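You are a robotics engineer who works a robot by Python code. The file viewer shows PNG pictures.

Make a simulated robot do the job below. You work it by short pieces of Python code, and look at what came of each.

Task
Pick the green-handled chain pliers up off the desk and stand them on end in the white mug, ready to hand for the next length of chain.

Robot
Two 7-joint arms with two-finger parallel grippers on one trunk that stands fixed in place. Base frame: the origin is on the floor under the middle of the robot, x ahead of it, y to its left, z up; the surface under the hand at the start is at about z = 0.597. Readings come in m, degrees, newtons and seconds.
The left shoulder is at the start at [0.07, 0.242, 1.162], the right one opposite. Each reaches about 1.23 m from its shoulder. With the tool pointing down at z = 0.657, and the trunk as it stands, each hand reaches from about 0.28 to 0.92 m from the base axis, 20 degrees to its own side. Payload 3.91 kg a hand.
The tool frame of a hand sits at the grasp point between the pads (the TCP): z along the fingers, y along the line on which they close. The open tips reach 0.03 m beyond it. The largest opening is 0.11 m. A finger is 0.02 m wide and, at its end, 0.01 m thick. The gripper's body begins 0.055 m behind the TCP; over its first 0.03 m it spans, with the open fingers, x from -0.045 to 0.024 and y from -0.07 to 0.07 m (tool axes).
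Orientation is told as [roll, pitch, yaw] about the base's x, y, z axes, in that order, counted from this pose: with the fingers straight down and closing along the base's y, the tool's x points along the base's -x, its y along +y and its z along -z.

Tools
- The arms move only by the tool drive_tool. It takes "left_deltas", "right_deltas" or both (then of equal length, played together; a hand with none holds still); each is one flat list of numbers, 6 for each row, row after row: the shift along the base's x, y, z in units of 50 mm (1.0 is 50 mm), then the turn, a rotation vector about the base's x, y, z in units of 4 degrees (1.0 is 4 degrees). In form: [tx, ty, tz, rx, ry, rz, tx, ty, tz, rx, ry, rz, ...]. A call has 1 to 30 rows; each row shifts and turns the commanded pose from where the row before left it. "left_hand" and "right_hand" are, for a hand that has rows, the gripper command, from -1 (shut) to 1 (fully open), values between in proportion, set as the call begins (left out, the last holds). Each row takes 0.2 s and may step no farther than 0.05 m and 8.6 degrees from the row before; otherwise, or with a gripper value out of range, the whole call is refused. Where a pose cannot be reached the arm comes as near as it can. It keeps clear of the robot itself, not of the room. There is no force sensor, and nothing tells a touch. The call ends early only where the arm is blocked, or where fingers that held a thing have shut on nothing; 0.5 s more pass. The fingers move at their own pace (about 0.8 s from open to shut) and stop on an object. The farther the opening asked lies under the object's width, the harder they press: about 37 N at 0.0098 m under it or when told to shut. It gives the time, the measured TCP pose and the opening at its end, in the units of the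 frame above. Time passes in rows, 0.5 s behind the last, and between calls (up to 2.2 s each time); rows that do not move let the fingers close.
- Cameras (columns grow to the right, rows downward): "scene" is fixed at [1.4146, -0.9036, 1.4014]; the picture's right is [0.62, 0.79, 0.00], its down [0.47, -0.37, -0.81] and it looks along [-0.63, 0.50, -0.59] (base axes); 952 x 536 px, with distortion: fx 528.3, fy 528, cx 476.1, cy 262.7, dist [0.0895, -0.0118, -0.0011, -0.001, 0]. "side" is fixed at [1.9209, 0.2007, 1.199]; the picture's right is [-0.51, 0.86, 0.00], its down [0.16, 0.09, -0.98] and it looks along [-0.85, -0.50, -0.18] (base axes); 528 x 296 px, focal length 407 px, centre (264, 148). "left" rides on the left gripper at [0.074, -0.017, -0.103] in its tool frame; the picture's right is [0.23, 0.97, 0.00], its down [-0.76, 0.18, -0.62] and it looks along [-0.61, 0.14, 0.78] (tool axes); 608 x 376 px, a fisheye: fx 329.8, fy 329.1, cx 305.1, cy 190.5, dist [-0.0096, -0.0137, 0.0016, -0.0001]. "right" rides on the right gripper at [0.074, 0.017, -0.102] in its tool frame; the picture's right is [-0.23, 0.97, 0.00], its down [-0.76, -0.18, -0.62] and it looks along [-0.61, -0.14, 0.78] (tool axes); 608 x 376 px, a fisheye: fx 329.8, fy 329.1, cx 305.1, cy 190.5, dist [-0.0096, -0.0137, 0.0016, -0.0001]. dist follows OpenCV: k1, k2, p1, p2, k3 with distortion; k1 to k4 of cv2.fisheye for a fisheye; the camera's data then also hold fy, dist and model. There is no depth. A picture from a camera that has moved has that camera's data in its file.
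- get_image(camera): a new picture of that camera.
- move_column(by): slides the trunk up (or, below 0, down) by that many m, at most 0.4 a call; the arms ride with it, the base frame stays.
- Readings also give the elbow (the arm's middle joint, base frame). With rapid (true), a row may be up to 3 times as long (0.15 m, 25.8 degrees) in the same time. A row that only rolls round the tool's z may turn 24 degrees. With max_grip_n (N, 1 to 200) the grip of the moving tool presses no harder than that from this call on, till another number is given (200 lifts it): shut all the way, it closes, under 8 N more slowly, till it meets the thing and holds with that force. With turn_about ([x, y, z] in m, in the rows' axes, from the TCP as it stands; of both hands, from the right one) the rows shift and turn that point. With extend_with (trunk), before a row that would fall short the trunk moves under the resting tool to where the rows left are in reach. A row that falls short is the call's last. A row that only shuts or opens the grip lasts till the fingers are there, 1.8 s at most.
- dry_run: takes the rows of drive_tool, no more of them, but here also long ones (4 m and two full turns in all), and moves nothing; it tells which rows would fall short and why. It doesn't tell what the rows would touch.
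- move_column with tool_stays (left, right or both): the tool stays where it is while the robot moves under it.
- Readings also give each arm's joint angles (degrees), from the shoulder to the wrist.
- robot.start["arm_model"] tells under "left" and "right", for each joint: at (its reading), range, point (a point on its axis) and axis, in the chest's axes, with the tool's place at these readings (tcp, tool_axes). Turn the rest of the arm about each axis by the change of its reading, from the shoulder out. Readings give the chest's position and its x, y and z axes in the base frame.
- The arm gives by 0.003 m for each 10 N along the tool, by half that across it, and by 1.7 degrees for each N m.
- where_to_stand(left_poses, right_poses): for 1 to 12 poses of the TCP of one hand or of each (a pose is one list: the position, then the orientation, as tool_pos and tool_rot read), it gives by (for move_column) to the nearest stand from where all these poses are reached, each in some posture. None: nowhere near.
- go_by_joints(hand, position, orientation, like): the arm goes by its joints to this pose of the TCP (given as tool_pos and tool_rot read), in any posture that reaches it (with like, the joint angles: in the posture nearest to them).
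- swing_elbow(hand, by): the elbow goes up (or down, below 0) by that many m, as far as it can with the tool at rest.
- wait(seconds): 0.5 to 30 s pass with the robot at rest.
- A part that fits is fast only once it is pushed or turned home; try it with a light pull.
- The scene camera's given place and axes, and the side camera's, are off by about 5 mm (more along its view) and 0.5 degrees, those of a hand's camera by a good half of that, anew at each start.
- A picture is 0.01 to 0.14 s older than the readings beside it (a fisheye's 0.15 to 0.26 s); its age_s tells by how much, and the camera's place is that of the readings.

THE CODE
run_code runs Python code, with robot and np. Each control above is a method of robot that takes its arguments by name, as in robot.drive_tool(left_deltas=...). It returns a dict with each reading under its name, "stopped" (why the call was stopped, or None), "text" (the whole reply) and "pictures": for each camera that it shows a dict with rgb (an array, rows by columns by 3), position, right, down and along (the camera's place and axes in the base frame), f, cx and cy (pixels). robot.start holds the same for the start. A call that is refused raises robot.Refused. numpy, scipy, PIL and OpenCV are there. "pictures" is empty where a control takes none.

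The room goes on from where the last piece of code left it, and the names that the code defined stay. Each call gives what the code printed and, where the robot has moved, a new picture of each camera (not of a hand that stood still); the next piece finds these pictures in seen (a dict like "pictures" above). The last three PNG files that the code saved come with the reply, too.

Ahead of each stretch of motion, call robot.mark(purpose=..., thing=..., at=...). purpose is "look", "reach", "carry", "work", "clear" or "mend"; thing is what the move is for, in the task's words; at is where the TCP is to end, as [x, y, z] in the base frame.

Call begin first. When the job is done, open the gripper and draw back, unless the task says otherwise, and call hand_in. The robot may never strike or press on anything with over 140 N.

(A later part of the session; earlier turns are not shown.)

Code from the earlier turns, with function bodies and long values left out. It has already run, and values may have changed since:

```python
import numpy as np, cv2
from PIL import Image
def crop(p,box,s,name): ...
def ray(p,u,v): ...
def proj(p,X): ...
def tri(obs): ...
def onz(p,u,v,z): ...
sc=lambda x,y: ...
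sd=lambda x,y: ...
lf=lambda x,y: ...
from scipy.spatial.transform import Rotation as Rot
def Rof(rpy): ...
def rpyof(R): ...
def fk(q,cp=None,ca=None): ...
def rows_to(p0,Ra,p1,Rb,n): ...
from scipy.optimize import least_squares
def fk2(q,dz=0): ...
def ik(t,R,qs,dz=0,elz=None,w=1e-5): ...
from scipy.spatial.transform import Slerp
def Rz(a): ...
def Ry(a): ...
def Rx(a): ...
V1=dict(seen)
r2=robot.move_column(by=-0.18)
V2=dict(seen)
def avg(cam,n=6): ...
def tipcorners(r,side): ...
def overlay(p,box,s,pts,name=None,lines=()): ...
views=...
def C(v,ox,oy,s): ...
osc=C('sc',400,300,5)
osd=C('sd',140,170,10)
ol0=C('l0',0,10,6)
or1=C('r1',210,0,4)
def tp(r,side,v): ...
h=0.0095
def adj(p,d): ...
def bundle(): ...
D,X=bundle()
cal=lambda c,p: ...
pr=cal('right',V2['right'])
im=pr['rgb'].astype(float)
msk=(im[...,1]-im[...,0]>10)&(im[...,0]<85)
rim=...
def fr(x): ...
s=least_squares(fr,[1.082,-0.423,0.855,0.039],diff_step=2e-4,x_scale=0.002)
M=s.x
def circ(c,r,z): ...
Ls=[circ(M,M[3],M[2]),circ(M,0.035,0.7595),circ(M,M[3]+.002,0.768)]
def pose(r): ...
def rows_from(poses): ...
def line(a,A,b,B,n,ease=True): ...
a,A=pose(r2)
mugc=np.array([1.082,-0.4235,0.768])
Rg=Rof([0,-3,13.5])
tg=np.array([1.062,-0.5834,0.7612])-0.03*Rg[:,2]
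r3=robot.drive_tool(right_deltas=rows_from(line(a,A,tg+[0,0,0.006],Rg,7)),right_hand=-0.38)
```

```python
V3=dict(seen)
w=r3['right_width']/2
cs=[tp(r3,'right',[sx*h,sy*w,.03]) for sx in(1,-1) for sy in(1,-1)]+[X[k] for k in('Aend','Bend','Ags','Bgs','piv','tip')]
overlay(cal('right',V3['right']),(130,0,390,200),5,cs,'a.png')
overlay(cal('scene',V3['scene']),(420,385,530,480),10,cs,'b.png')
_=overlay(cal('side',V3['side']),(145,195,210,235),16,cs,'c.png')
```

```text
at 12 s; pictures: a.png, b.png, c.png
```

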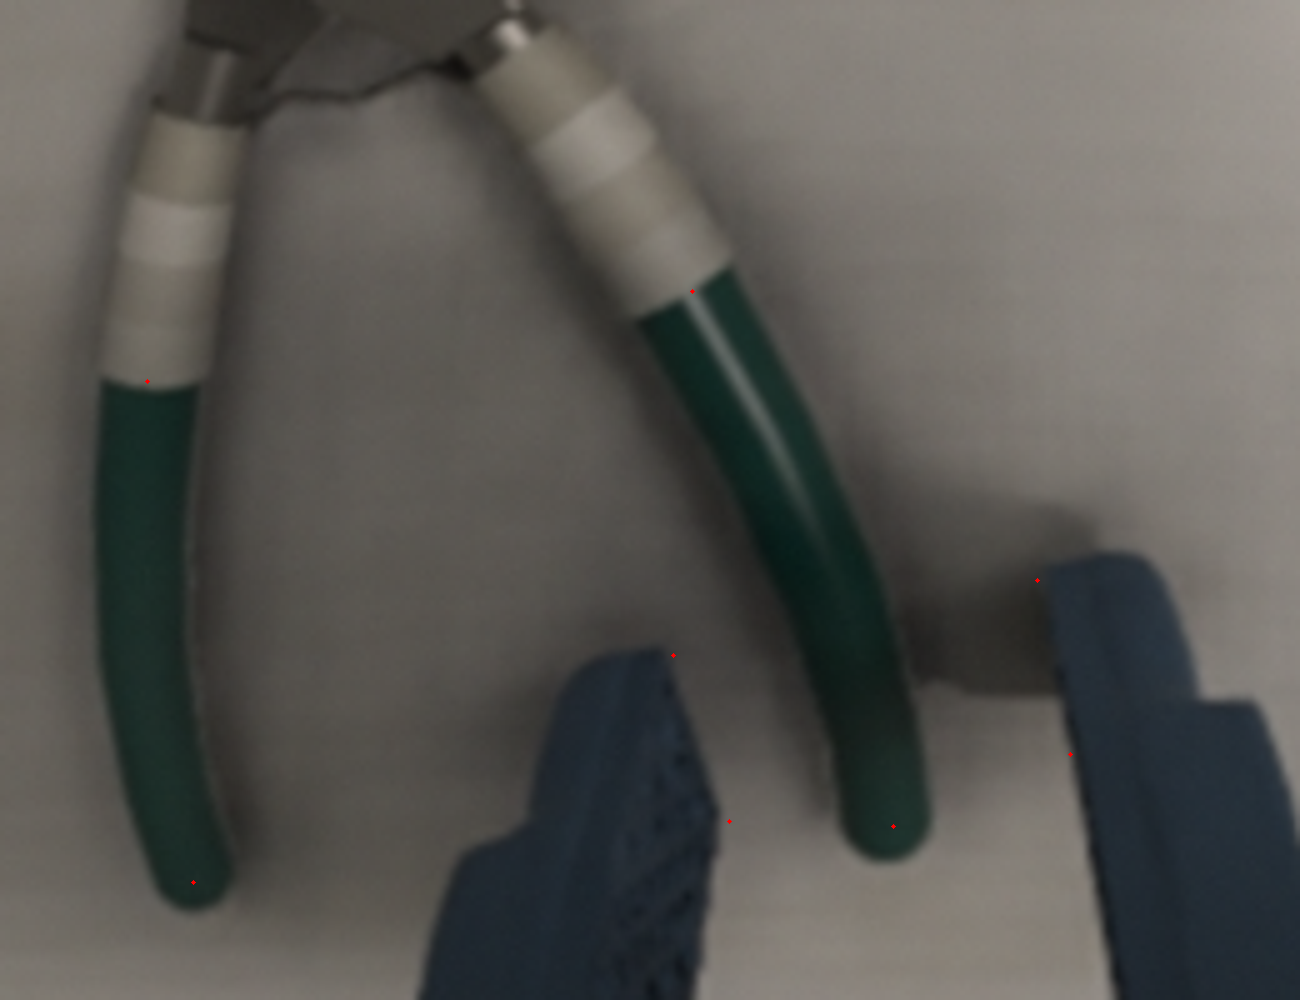

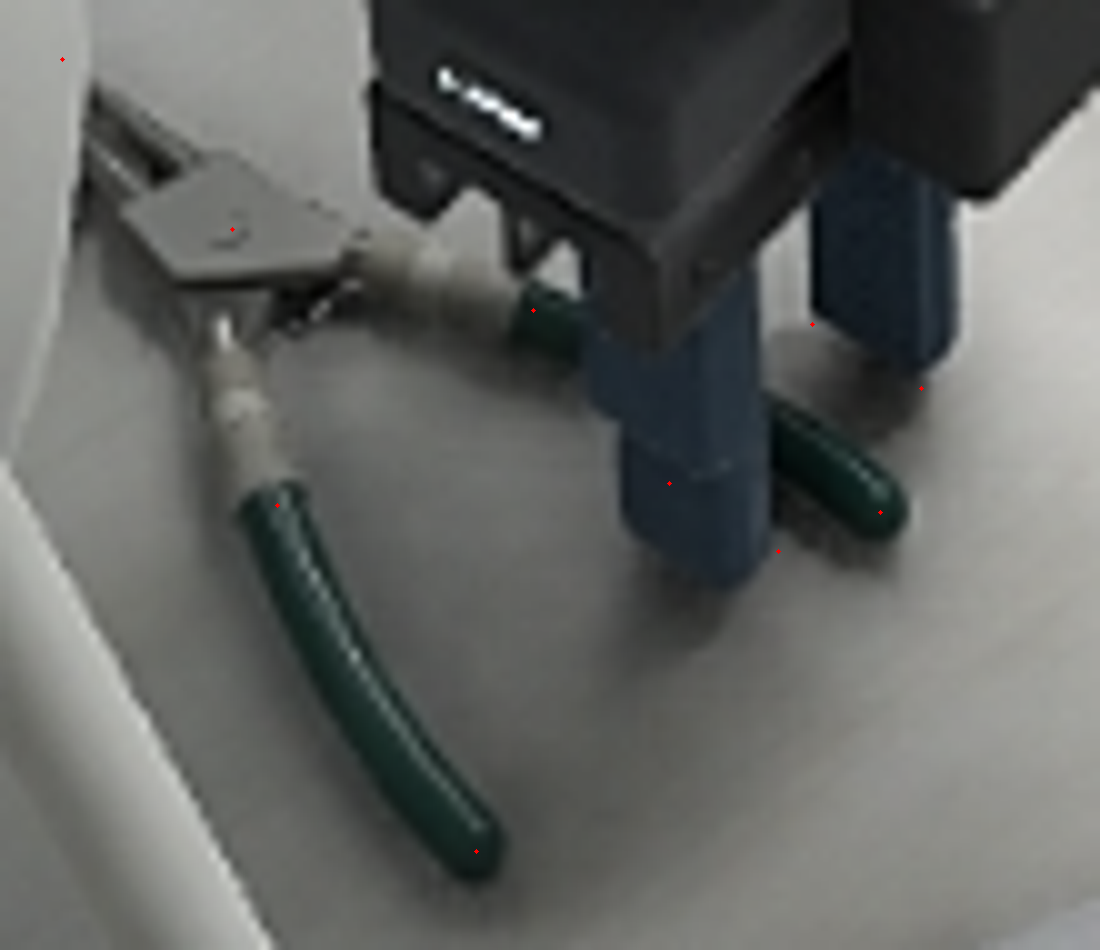

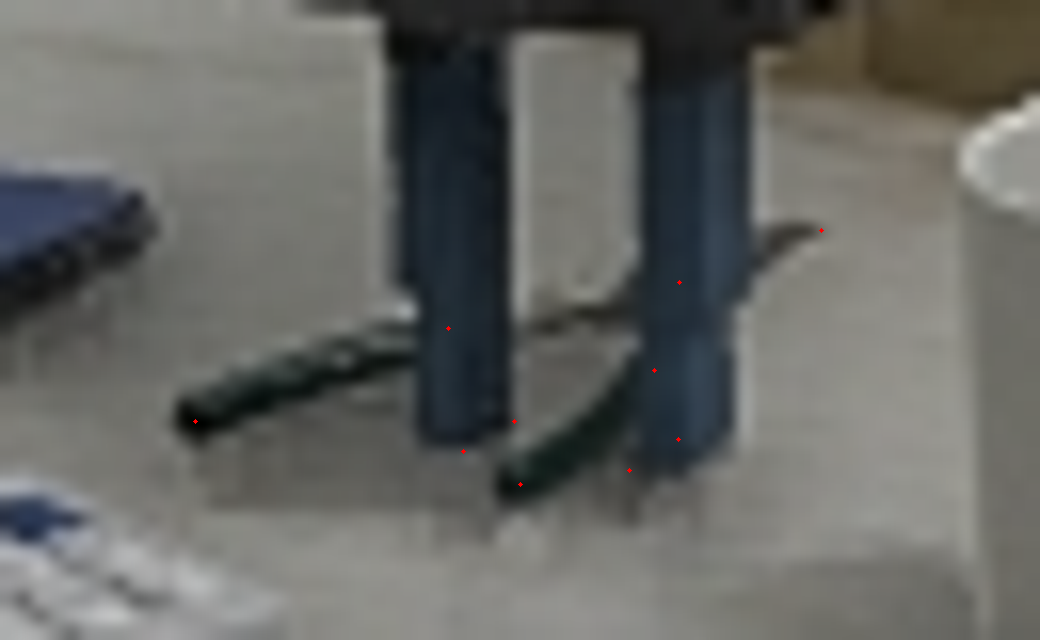

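```python
a,A=pose(r3)
r4=robot.drive_tool(right_deltas=rows_from(line(a,A,a+[-0.001,-0.0008,-0.0055],A,2)))
print(r4['right_tool_pos'],r4['right_tool_rot'],r4['stopped'])
r5=robot.drive_tool(right_deltas=[0.]*6,right_hand=-1)
print(r5['text'])
```

```text
[1.0614, -0.583, 0.7907] [0.3, -3.1, 13.3] None
time_s: 13.4
left_tool_pos: [0.896, -0.0779, 0.9765]
left_tool_rot: [0.1, 0.2, -0.1]
left_width: 0.11
left_joint angles: [94.2, 11.7, -74.1, 70.5, -92.2, 106.9, -121.0]
left_elbow: [0.6032, 0.3164, 1.0335]
right_tool_pos: [1.0612, -0.5853, 0.7896]
right_tool_rot: [0.4, -3.0, 13.2]
right_width: 0.0088
right_joint angles: [91.3, 32.7, -92.0, 27.5, 92.8, -86.9, -18.5]
right_elbow: [0.5447, -0.507, 0.9917]
right joints allow a turn about the tool's z of: [190.0, -150.0]
trunk travel left (down, up): [-0.427, 0.513]
chest position: [0.0123, -0.004, 0.9822]
chest axes: [[0.9999, 0.0, -0.0124], [0.0, 1.0, 0.003], [0.0124, -0.003, 0.9999]]
at 13 s; pictures: scene, right, side
```

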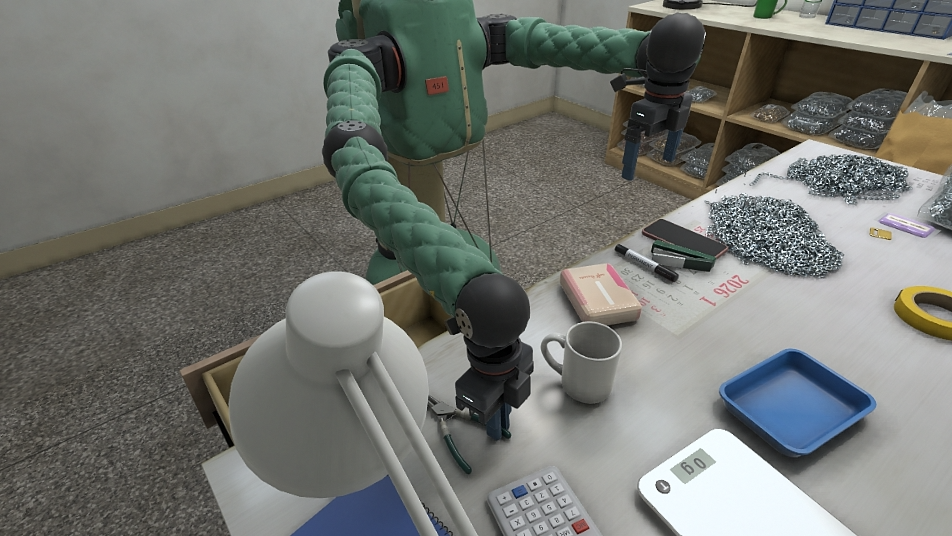

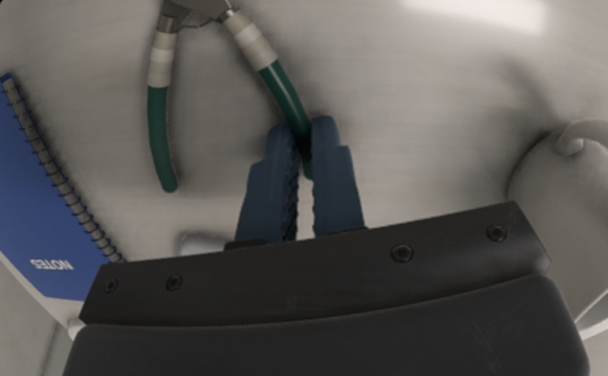

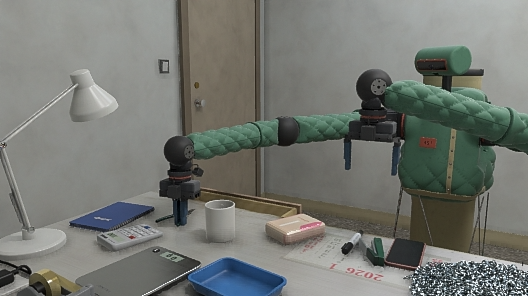

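```python
V5=dict(seen)
a,A=pose(r5)
robot.mark(purpose="carry",thing="green-handled chain pliers",at=[1.062,-0.388,0.889])
r6=robot.drive_tool(right_deltas=rows_from(line(a,A,a+[-0.002,0,0.05],A,5)))
print(r6['text'])
```

```text
time_s: 15.5
left_tool_pos: [0.8957, -0.0778, 0.9769]
left_tool_rot: [0.1, 0.2, -0.1]
left_width: 0.11
left_joint angles: [94.2, 11.7, -74.0, 70.6, -92.2, 106.9, -120.9]
left_elbow: [0.6032, 0.3164, 1.0335]
right_tool_pos: [1.0572, -0.5828, 0.8434]
right_tool_rot: [0.4, -3.1, 13.2]
right_width: 0.0088
right_joint angles: [95.1, 33.4, -94.5, 29.3, 94.7, -89.3, -17.4]
right_elbow: [0.5385, -0.5112, 1.0186]
right joints allow a turn about the tool's z of: [190.0, -150.0]
trunk travel left (down, up): [-0.427, 0.513]
chest position: [0.0123, -0.0041, 0.9822]
chest axes: [[0.9999, 0.0001, -0.0124], [-0.0001, 1.0, 0.0031], [0.0124, -0.0031, 0.9999]]
at 16 s; pictures: scene, right, side
```

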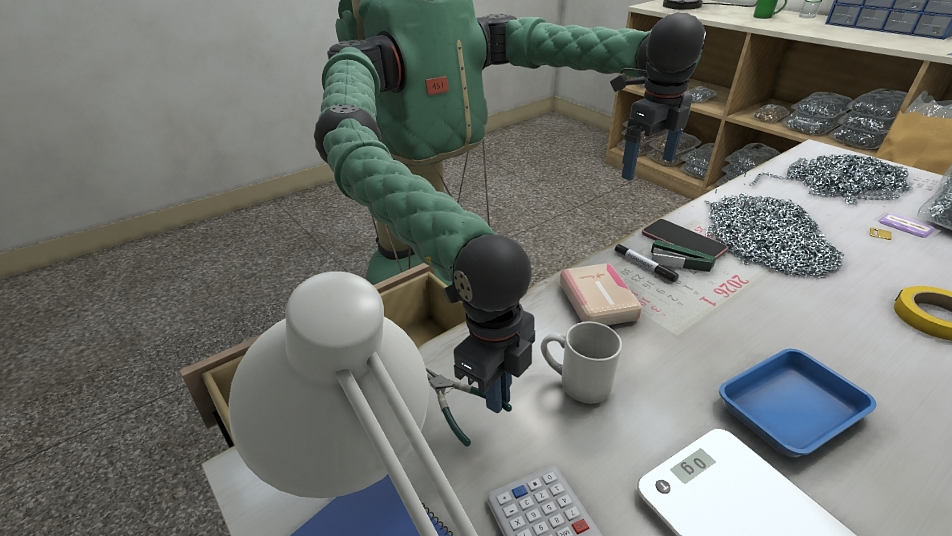

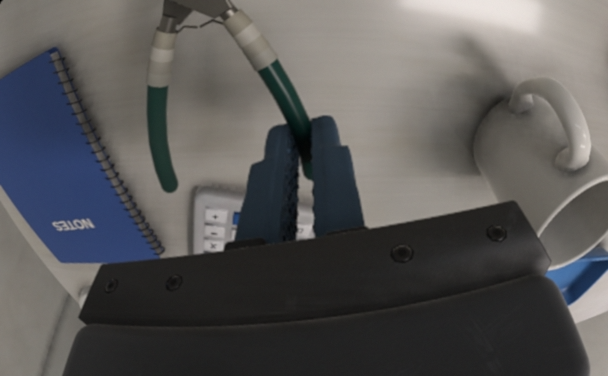

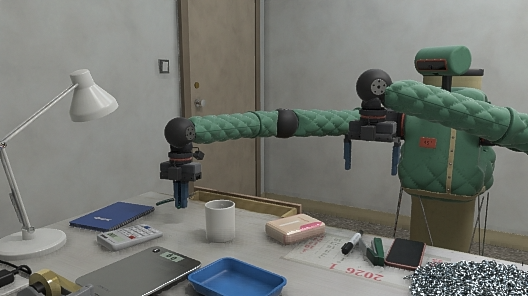

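```python
V6=dict(seen)
a5,A5=pose(r5)
PT={k:A5.T@(X[k]+[0.001,-0.001,0]-a5) for k in('Aend','Bend','Ags','Bgs','piv','tip')}
print(PT)
def pframe(PT):
    ax=(PT['Aend']+PT['Bend'])/2-PT['tip'];ax/=np.linalg.norm(ax)
    y=PT['Bend']-PT['Aend'];y-=ax*(ax@y);y/=np.linalg.norm(y)
    return np.stack([np.cross(y,ax),y,ax],1)
Rf=Ry(7)@pframe(PT).T
a,A=pose(r6)
tipH=np.array([1.082,-0.4235,0.874]); tH=tipH-Rf@PT['tip']
print(Rf,rpyof(Rf),tH)
sm=lambda s:np.clip(s,0,1)**2*(3-2*np.clip(s,0,1))
sl=Slerp([0,1],Rot.from_matrix([A,Rf]));ps=[]
for s in np.linspace(0,1,21):
    t=a+(tH-a)*[sm(s),sm(s),sm(s/0.72)]
    ps.append((t,sl(sm(s)).as_matrix()))
for t,R in ps[::2]:
    tp_=t+R@PT['tip'];print(t,'tip',tp_,round(np.hypot(*(tp_[:2]-M[:2])),3),'Bend',t+R@PT['Bend'])
rows=rows_from(ps);print(np.abs(np.array(rows).reshape(-1,6)).max(0))
print(robot.dry_run(right_deltas=rows_from(ps+line(tH,Rf,tH-[0,0,.107],Rf,4,False)[1:]))['text'])
_=overlay(cal('right',V6['right']),(130,0,390,200),4,[a+A@v for v in PT.values()],'a.png')
```

```text
{'Aend': array([-0.006, -0.075,  0.025]), 'Bend': array([-0.018, -0.001,  0.026]), 'Ags': array([ 0.048, -0.053,  0.021]), 'Bgs': array([ 0.041, -0.005,  0.022]), 'piv': array([ 0.084, -0.022,  0.019]), 'tip': array([ 0.127, -0.013,  0.019])}
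[[-0.069 -0.027  0.997]
 [-0.182  0.983  0.014]
 [-0.981 -0.181 -0.073]] [-68.043 -78.749  69.243] [ 1.071 -0.388  0.997]
[ 1.057 -0.583  0.843] tip [ 0.938 -0.623  0.818] 0.246 Bend [ 1.076 -0.579  0.818]
[ 1.058 -0.577  0.851] tip [ 0.94  -0.618  0.821] 0.241 Bend [ 1.077 -0.574  0.827]
[ 1.059 -0.563  0.872] tip [ 0.945 -0.603  0.829] 0.225 Bend [ 1.081 -0.559  0.85 ]
[ 1.06  -0.541  0.901] tip [ 0.955 -0.58   0.84 ] 0.202 Bend [ 1.086 -0.538  0.883]
[ 1.062 -0.514  0.933] tip [ 0.97  -0.553  0.852] 0.17 Bend [ 1.091 -0.511  0.92 ]
[ 1.064 -0.486  0.963] tip [ 0.992 -0.523  0.864] 0.134 Bend [ 1.095 -0.482  0.956]
[ 1.066 -0.457  0.986] tip [ 1.016 -0.494  0.873] 0.096 Bend [ 1.098 -0.454  0.986]
[ 1.068 -0.43   0.997] tip [ 1.041 -0.466  0.877] 0.059 Bend [ 1.099 -0.428  1.003]
[ 1.07  -0.409  0.997] tip [ 1.062 -0.444  0.874] 0.028 Bend [ 1.1   -0.406  1.008]
[ 1.071 -0.394  0.997] tip [ 1.077 -0.429  0.874] 0.007 Bend [ 1.099 -0.391  1.012]
[ 1.071 -0.388  0.997] tip [ 1.082 -0.423  0.874] 0.001 Bend [ 1.099 -0.386  1.013]
[0.021 0.291 0.319 0.034 1.548 0.043]
every row is in reach
at 16 s; pictures: scene, side, a.png
```

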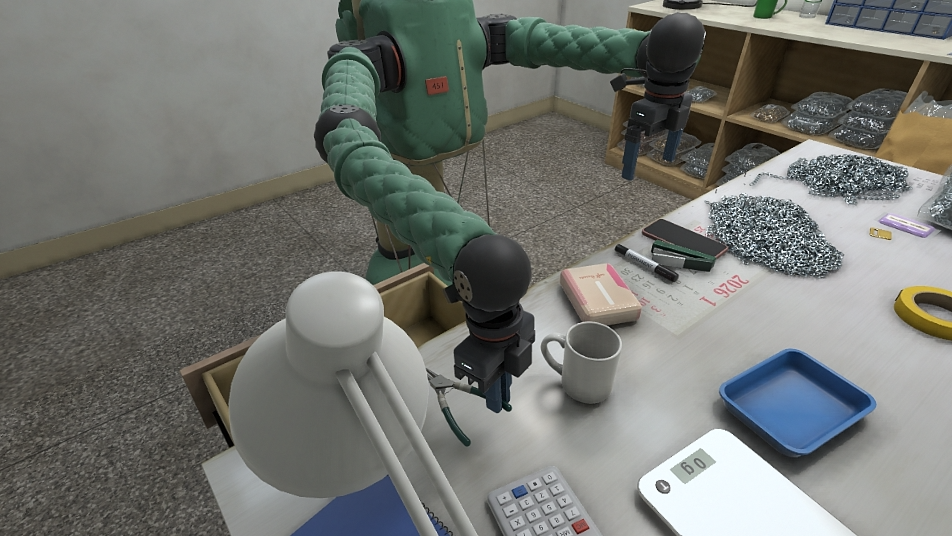

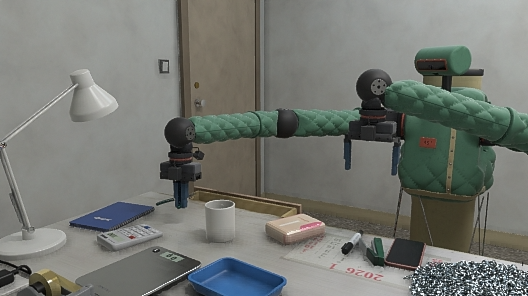

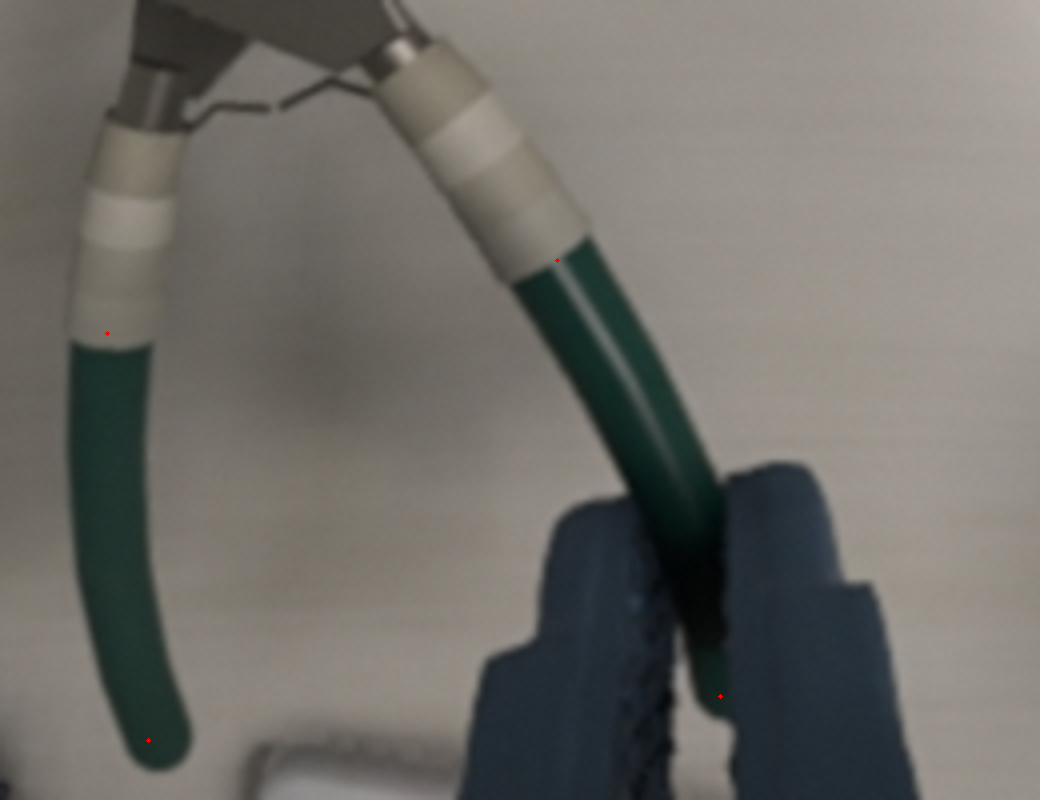

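```python
tH=tH+[0,0,0.004]
ps=[(a+(tH-a)*[sm(s),sm(s),sm(s/0.72)],sl(sm(s)).as_matrix()) for s in np.linspace(0,1,21)]
robot.mark(purpose="carry",thing="green-handled chain pliers",at=[1.071,-0.388,0.890])
r7=robot.drive_tool(right_deltas=rows_from(ps));print(r7['text'])
```

```text
time_s: 20.0
left_tool_pos: [0.8959, -0.0779, 0.9765]
left_tool_rot: [0.1, 0.2, -0.1]
left_width: 0.11
left_joint angles: [94.3, 11.6, -74.0, 70.3, -92.2, 106.9, -121.1]
left_elbow: [0.6025, 0.3132, 1.0301]
right_tool_pos: [1.0702, -0.3899, 1.0007]
right_tool_rot: [-67.2, -78.7, 68.5]
right_width: 0.0001
right_joint angles: [87.1, 50.9, -80.5, 85.8, 14.1, -35.5, 61.8]
right_elbow: [0.4379, -0.6401, 0.9664]
right joints allow a turn about the tool's z of: [230.0, -290.0]
trunk travel left (down, up): [-0.427, 0.513]
chest position: [0.0114, -0.0038, 0.9794]
chest axes: [[0.9999, 0.0, -0.0116], [0.0, 1.0, 0.0031], [0.0116, -0.0031, 0.9999]]
at 20 s; pictures: scene, right, side
```

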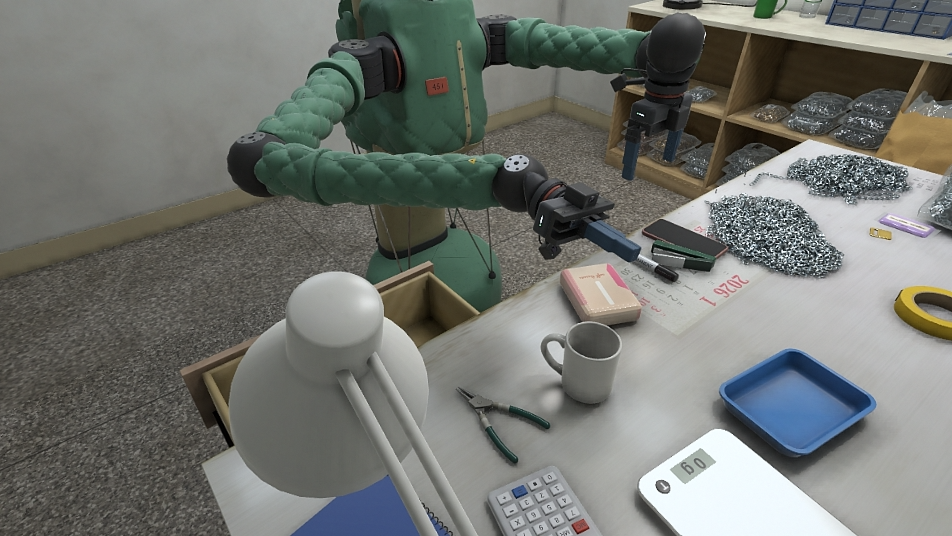

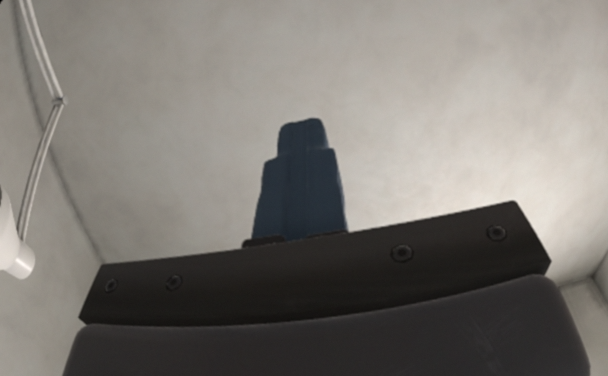

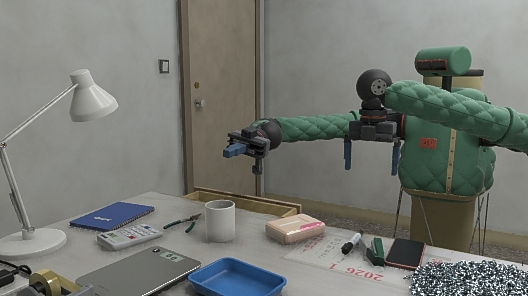

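```python
V7=dict(seen);print(r7['stopped'],V5['right']['age_s'],V6['right']['age_s'],V6['scene']['age_s'])
i5=overlay(V5['right'],(130,0,370,210),3,[]);i6=overlay(V6['right'],(130,0,370,210),3,[])
a6,A6=pose(r6)
j=overlay(cal('scene',V6['scene']),(415,355,535,460),6,[a6+A6@v for v in PT.values()])
k=overlay(cal('side',V6['side']),(145,175,205,227),12,[a6+A6@v for v in PT.values()])
k=np.pad(k,((0,6),(0,0),(0,0)))
Image.fromarray(np.vstack([np.hstack([i5,i6]),np.hstack([j,k])])).save('a.png')
sA=avg('scene');dA=avg('side')
overlay(cal('scene',sA),(445,310,635,475),7,[],'b.png',[circ(M,M[3],M[2])])
_=overlay(cal('side',dA),(150,195,240,250),14,[],'c.png',[circ(M,M[3],M[2])])
```

```text
None 0.203 0.213 0.077
at 20 s; pictures: a.png, b.png, c.png
```

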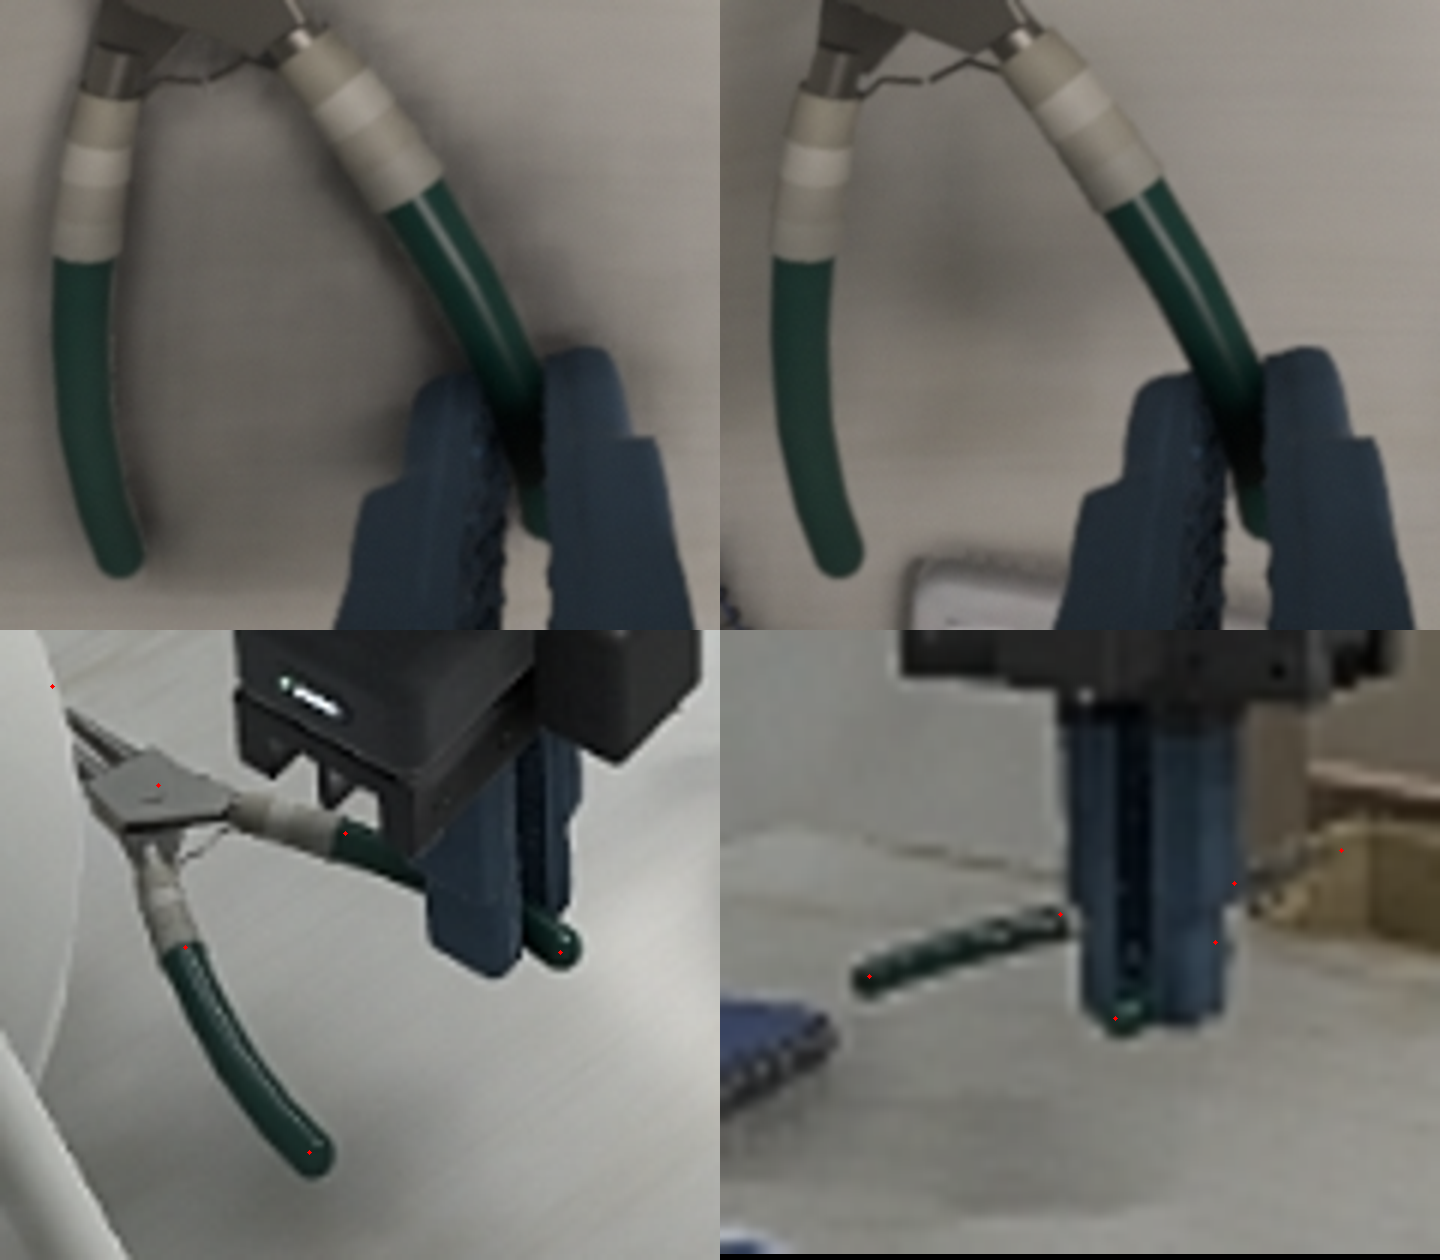

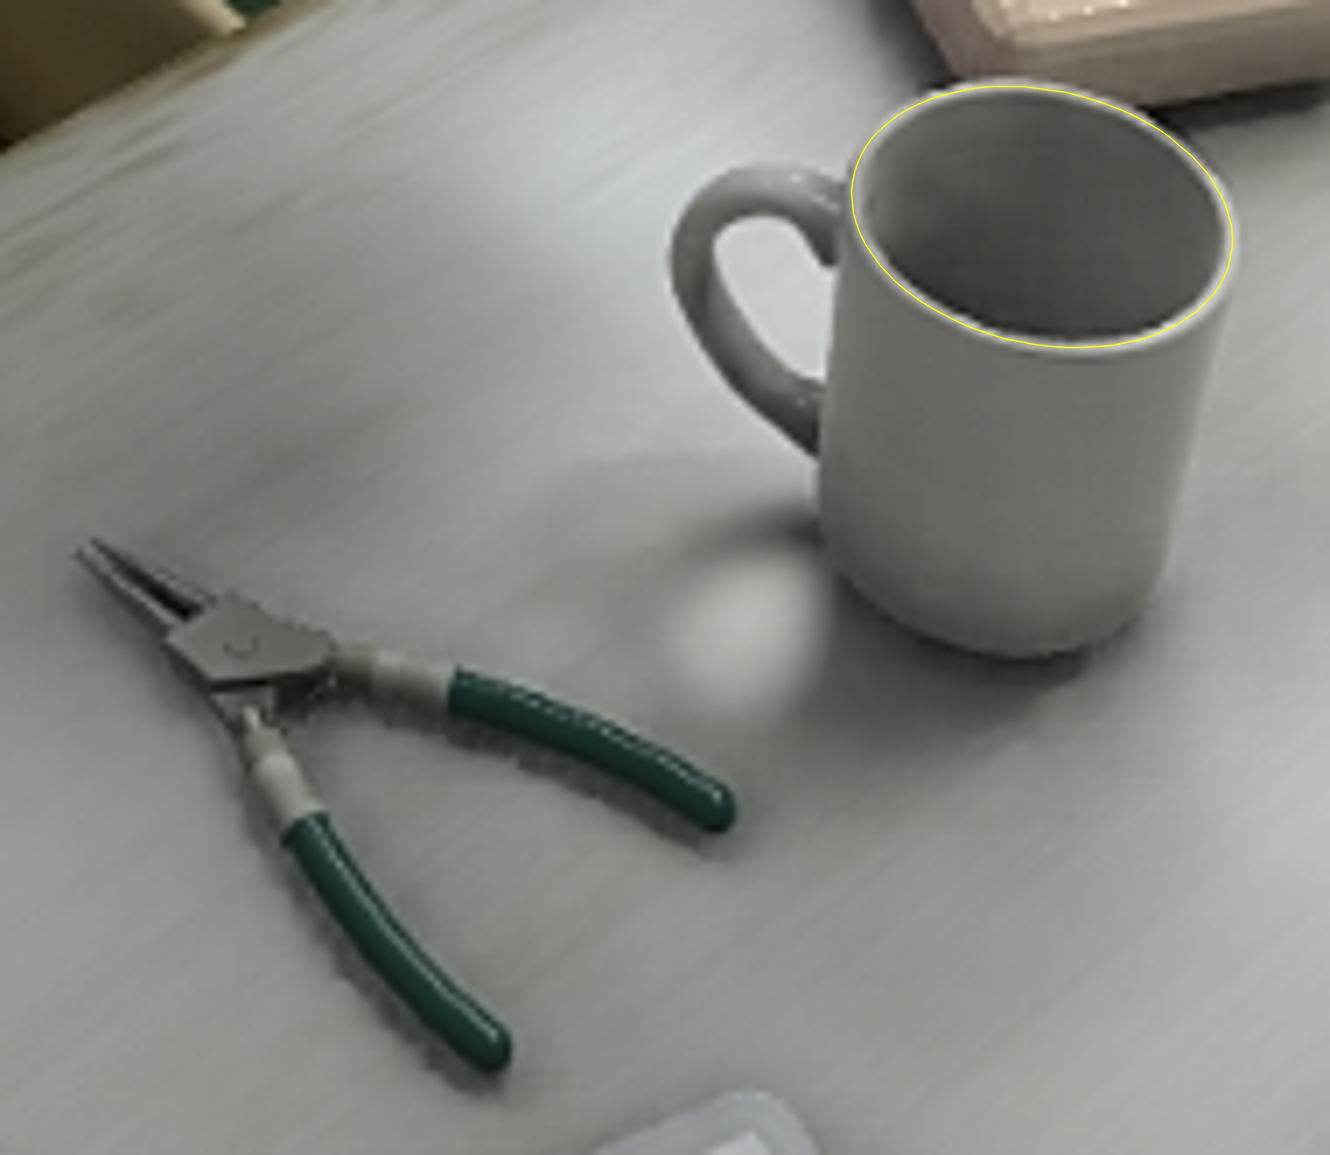

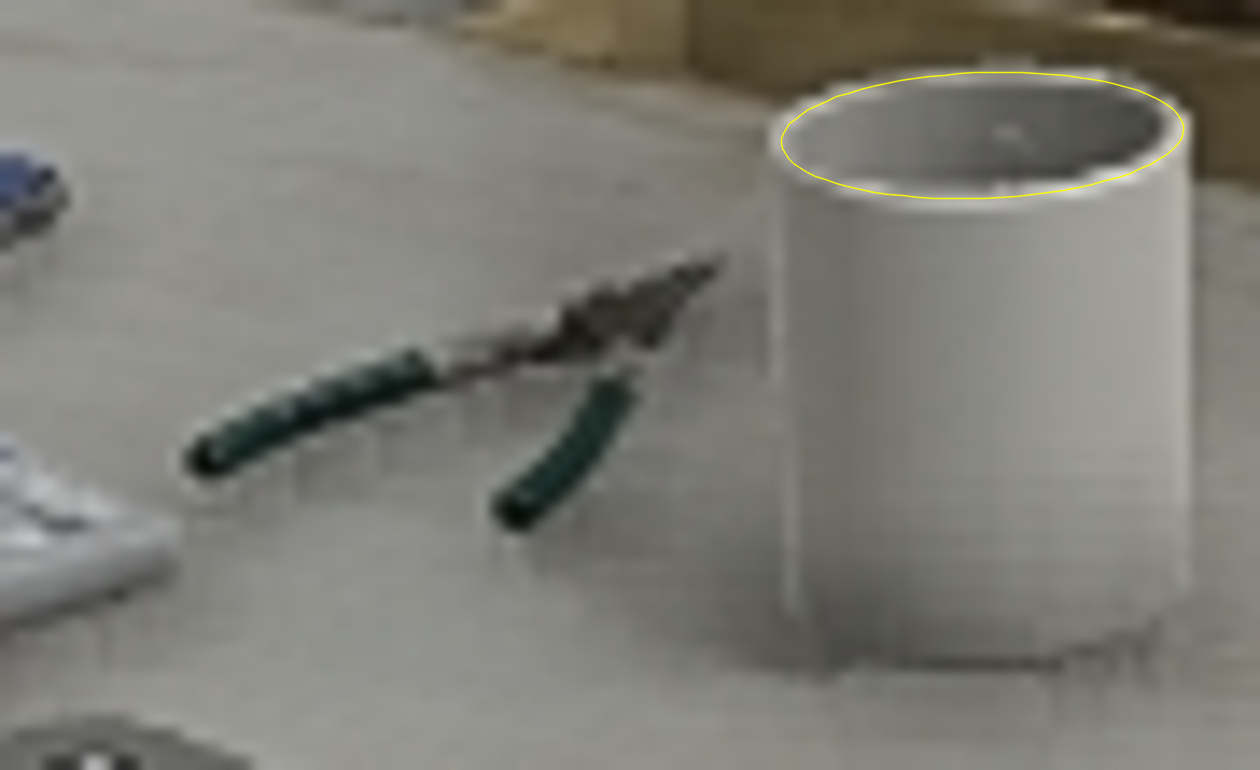

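```python
def shift(im1,im2,c,hw=9):
    f=lambda im:cv2.GaussianBlur(np.hypot(*np.gradient(cv2.GaussianBlur(np.log(im[...,0].astype(np.float32)+8),(0,0),0.8))).astype(np.float32),(0,0),0.6)
    g1,g2=[cv2.resize(f(i),None,fx=8,fy=8,interpolation=cv2.INTER_CUBIC) for i in(im1,im2)]
    u,v=c[0]*8,c[1]*8;H=hw*8;m=32
    res=cv2.matchTemplate(g2[max(v-H-m,0):v+H+m,u-H-m:u+H+m],g1[v-H:v+H,u-H:u+H],cv2.TM_CCOEFF_NORMED)
    _,mx,_,loc=cv2.minMaxLoc(res);return (np.array(loc)-m)/8,round(mx,2)
for n,c in dict(Aend=(169,184),Ags=(158,87),Atape=(166,32),Bgs=(268,66),Btape=(232,18),Bend=(308,174),finger=(322,122)).items(): print(n,shift(V5['right']['rgb'],V6['right']['rgb'],c,13))
p6=cal('right',V6['right']);gp=np.array([0,0,0.025])
for nm,Rr,dt in (('pitch2',Ry(-2),0),('roll2',Rx(-2),0),('out1',np.eye(3),np.array([0,0,.001]))):
    print(nm,{k:(proj(p6,a6+A6@(Rr@(v-gp)+gp+dt))-proj(p6,a6+A6@v))[0].round(2).tolist() for k,v in PT.items() if k!='tip'})
ps_=cal('scene',sA);pd_=cal('side',dA)
s7=lambda x,y:(ps_,445+x/7-.5,310+y/7-.5);d7=lambda x,y:(pd_,150+x/14-.5,195+y/14-.5)
ob=dict(Aend=((491,1050),(207,459)),Bend=((716,811),(515,512)),Ags=((304,830),(425,368)),Bgs=((452,692),(615,388)),piv=((241,642),(612,308)),tip=((86,547),(720,262)))
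X2={}
for k,(s_,d_) in ob.items():
    X2[k]=onz(*s7(*s_),0.769 if k=='piv' else 0.7643);print(k,X2[k]*1000,tri([s7(*s_),d7(*d_)])[0]*1000)
print(np.linalg.norm(X2['Aend']-X2['Bend']),np.linalg.norm(X['Aend']-X['Bend']),np.linalg.norm(X2['tip']-X2['Bend']),np.linalg.norm(X['tip']-X['Bend']))
for Y in (X,X2):
    d=Y['Bend']-Y['Aend'];e=(Y['Aend']+Y['Bend'])/2-Y['tip'];print(np.degrees(np.arctan2(-d[0],d[1])),np.degrees(np.arctan2(e[1],e[0])))
```

```text
Aend (array([-0.25, -0.25]), 0.93)
Ags (array([ 0.   , -0.125]), 0.93)
Atape (array([ 0.375, -0.25 ]), 0.63)
Bgs (array([0., 0.]), 0.93)
Btape (array([ 0.25, -0.25]), 0.85)
Bend (array([-0.375, -0.5  ]), 0.91)
finger (array([0.125, 0.375]), 0.89)
pitch2 {'Aend': [-0.11, 0.26], 'Bend': [0.04, 0.79], 'Ags': [1.35, -1.62], 'Bgs': [0.27, -1.15], 'piv': [2.2, -0.73]}
roll2 {'Aend': [1.59, -3.04], 'Bend': [0.1, -0.07], 'Ags': [1.38, -1.44], 'Bgs': [-0.17, -0.07], 'piv': [0.1, 0.1]}
out1 {'Aend': [0.57, -1.16], 'Bend': [-0.05, -1.19], 'Ags': [0.87, -0.83], 'Bgs': [0.22, -0.71], 'piv': [0.81, -0.12]}
Aend [1112.4 -597.7  764.3] [1112.8 -598.   764.8]
Bend [1100.4 -526.2  764.3] [1100.7 -526.5  764. ]
Ags [1052.4 -594.3  764.3] [1052.2 -594.2  764.9]
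Bgs [1045.3 -548.5  764.3] [1045.2 -548.7  766.3]
piv [1010.7 -577.3  769. ] [1010.6 -577.2  768.8]
tip [ 966.4 -585.2  764.3] [ 965.4 -584.5  763.7]
0.07250000000000001 0.0751040927462201 0.14641379716406513 0.1446908626922684
4.421340552436305 2.679737054277404
9.527283381452362 9.429136124558594
at 20 s; pictures: none, as the robot has not moved
```

```python
def intool(u,v,z):
    o,d=ray(p6,u,v);o=A6.T@(o-a6);d=A6.T@d;return o+d*(z-o[2])/d[2]
print(intool(103,264,-.055),intool(514,201,-.055))
hs=tri([(ps_,445+765/7,310+188/7),(cal('right',V2['right']),440+600/5,40+480/5),(cal('right',V1['right']),210+955/4,100/4)]);print('mug handle top',hs)
# map the old handle curve to the new place
ang=np.radians(5.2)
def mapB(x):
    p=np.array([x,np.polyval(cfB,x-1.06),0.7643]);d=np.degrees(np.arctan(np.polyval(np.polyder(cfB),x-1.06)))
    return X2['Bend']+Rz(5.2)@(p-[X['Bend'][0],X['Bend'][1],0.7643]),d+5.2
ax2=np.array([np.cos(np.radians(9.45)),np.sin(np.radians(9.45)),0])
for x in (1.048,1.052,1.056,1.062): p,d=mapB(x);print(x,p,d,(p-X2['tip'])@ax2)
def box(x0,x1,y0,y1,z0,z1,n=7): return np.array(np.meshgrid(np.linspace(x0,x1,n),np.linspace(y0,y1,3*n),np.linspace(z0,z1,n))).reshape(3,-1).T
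def hand(w): return np.vstack([box(-.01,.01,w/2,w/2+.01,0,.03),box(-.01,.01,-w/2-.01,-w/2,0,.03),box(-.012,.012,-w/2-.016,w/2+.016,-.055,0),box(-.024,.024,-.06,.06,-.085,-.055),box(-.045,-.024,-.02,.02,-.1,-.055),box(-.035,.035,-.062,.062,-.11,-.075),box(.06,.098,0,.04,-.135,-.09),box(-.05,.05,-.05,.05,-.24,-.11)])
hd=(hs[0][:2]-M[:2]);hd/=np.linalg.norm(hd);print(np.degrees(np.arctan2(hd[1],hd[0])))
mugpts=np.vstack([circ(M,r_,z) for z in np.linspace(.76,.855,20) for r_ in(.036,.0402)]+[[[*(M[:2]+hd*r_+np.array([-hd[1],hd[0]])*o),z]] for r_ in np.linspace(.04,.078,10) for o in(-.007,0,.007) for z in np.linspace(.78,.848,15)])
from scipy.spatial import cKDTree
KT=cKDTree(mugpts)
def clear(ps,w):
    H=hand(w);return np.array([[KT.query(t+H@R.T)[0].min(),(t+H@R.T)[:,2].min()-0.7597] for t,R in ps]).T*1000
gB,dB=mapB(1.052)
Rg=Rof([0,-3,dB]);tg=np.array([gB[0],gB[1],0.7603])-0.03*Rg[:,2]
a,A=pose(r7);te=tg+[0,0,0.007]
sl=Slerp([0,1],Rot.from_matrix([A,Rg]))
ps=[(a+(te-a)*[sm(s/0.7),sm(s/0.6),sm((s-.12)/.88)],sl(sm(s/0.72)).as_matrix()) for s in np.linspace(0,1,25)]
print(clear(ps,0.03).round(0));rows=rows_from(ps);print(np.abs(np.array(rows).reshape(-1,6)).max(0),tg,robot.dry_run(right_deltas=rows)['text'])
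_=overlay(ps_,(445,310,635,475),7,[mapB(x)[0] for x in np.arange(1.03,1.081,.005)],'b.png')
```

```text
[ 0.023 -0.054 -0.055] [ 0.022  0.054 -0.055]
mug handle top (array([ 1.035, -0.452,  0.844]), [0.0024, 0.0008, 0.0016])
1.048 [ 1.07  -0.535  0.764] 24.16508066033573 0.11066789815835716
1.052 [ 1.074 -0.534  0.764] 22.588328133376937 0.114754248306564
1.056 [ 1.078 -0.532  0.764] 20.983929487860166 0.11883156055654832
1.062 [ 1.084 -0.53   0.764] 18.529595206358607 0.12493058287235802
-148.50592031621676
[[ 89.  89.  90.  94. 100. 107. 110.  99.  85.  72.  61.  53.  49.  45.  43.  43.  39.  38.  38.  29.  20.  13.   9.   9.   9.]
 [145. 146. 150. 156. 163. 171. 178. 185. 180. 167. 154. 140. 126. 113.  99.  85.  72.  59.  47.  36.  26.  18.  12.   8.   7.]]
[0.004 0.3   0.289 0.195 1.784 0.209] [ 1.073 -0.534  0.79 ] every row is in reach
at 20 s; pictures: scene, side, b.png
```

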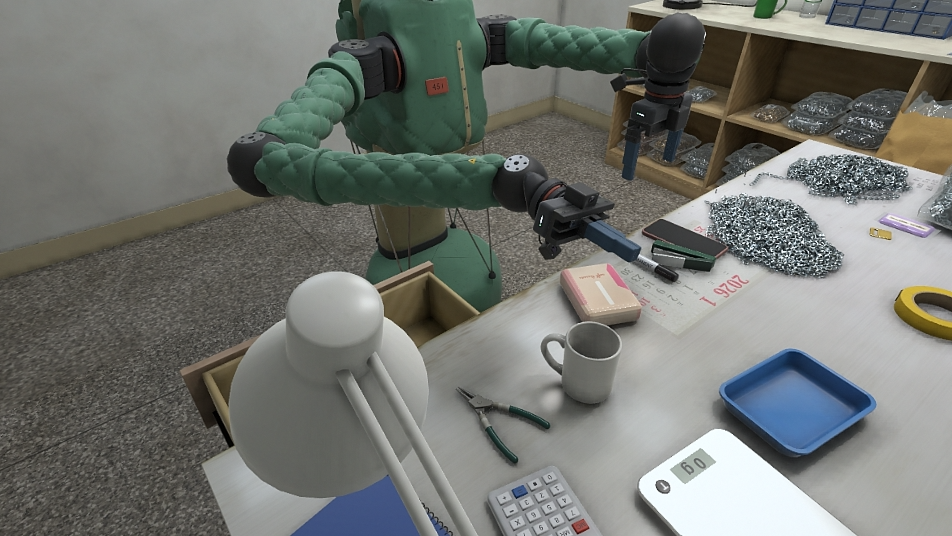

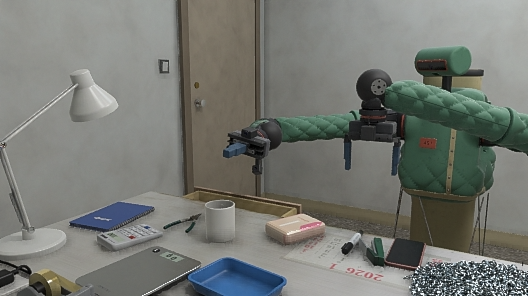

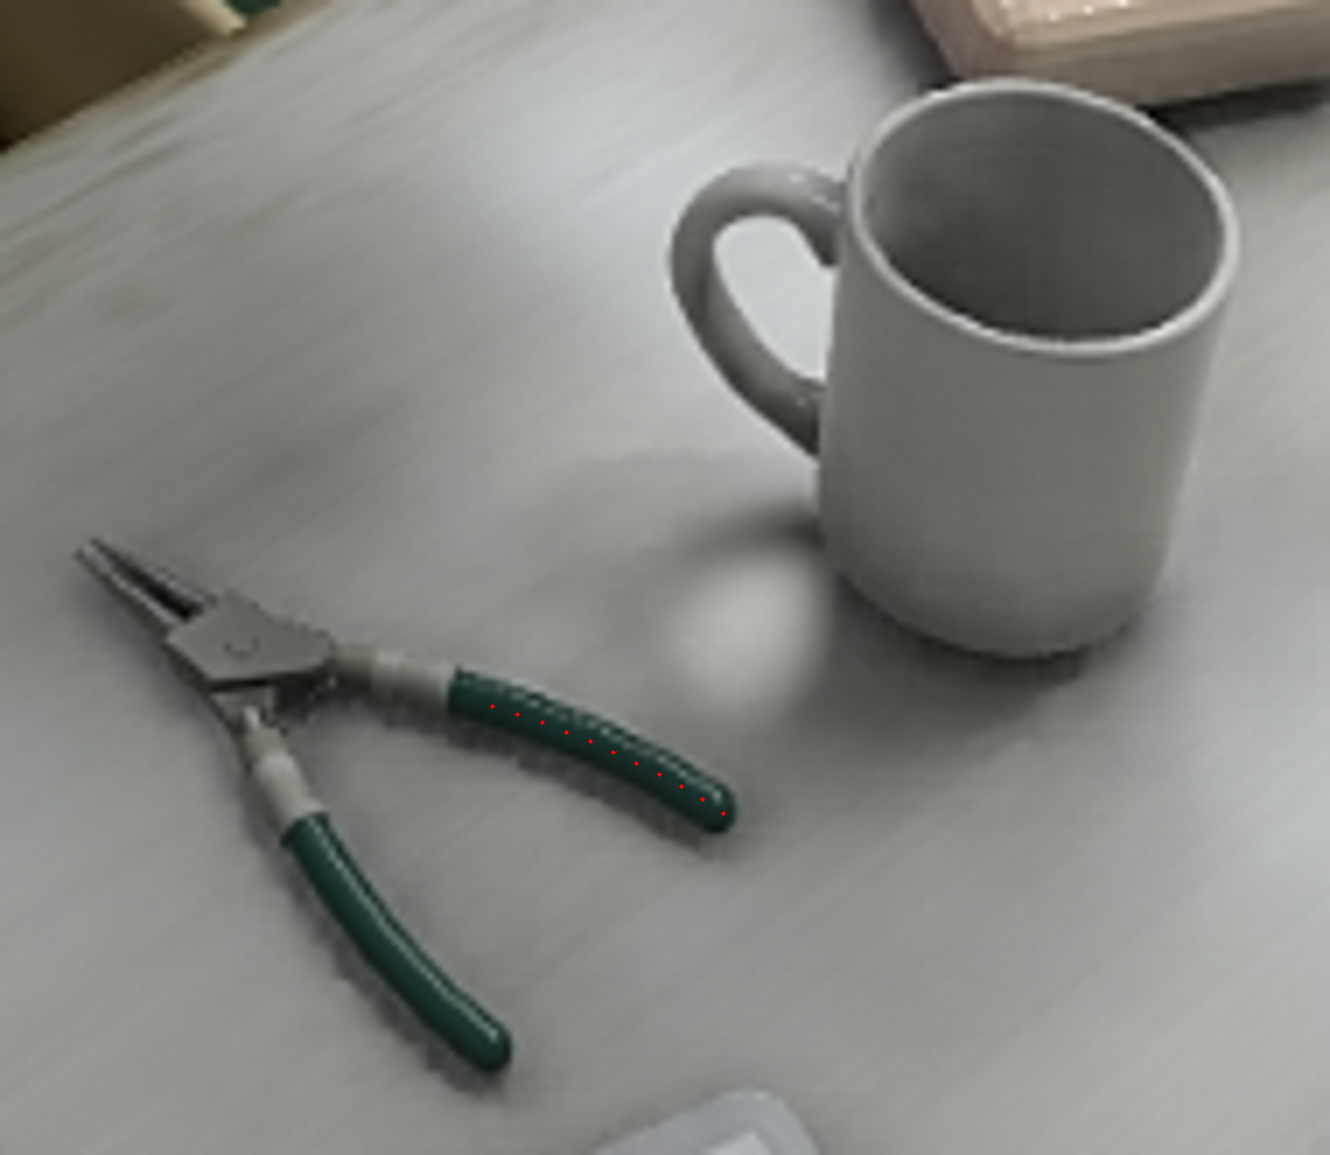

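```python
robot.mark(purpose="mend",thing="green-handled chain pliers",at=[float(x) for x in tg])
r8=robot.drive_tool(right_deltas=rows,right_hand=-0.45);print(r8['text'])
```

```text
time_s: 25.1
left_tool_pos: [0.896, -0.0782, 0.9764]
left_tool_rot: [0.1, 0.2, -0.1]
left_width: 0.11
left_joint angles: [94.3, 11.6, -74.1, 70.5, -92.2, 106.9, -121.0]
left_elbow: [0.605, 0.3196, 1.034]
right_tool_pos: [1.0725, -0.5329, 0.7956]
right_tool_rot: [-0.4, -3.1, 22.7]
right_width: 0.03
right_joint angles: [93.3, 31.0, -98.3, 30.5, 97.8, -85.4, -23.4]
right_elbow: [0.5547, -0.4882, 1.0032]
right joints allow a turn about the tool's z of: [200.0, -140.0]
trunk travel left (down, up): [-0.427, 0.513]
chest position: [0.0129, -0.003, 0.9812]
chest axes: [[0.9999, 0.0001, -0.0126], [0.0, 1.0, 0.0029], [0.0126, -0.0029, 0.9999]]
at 25 s; pictures: scene, right, side
```

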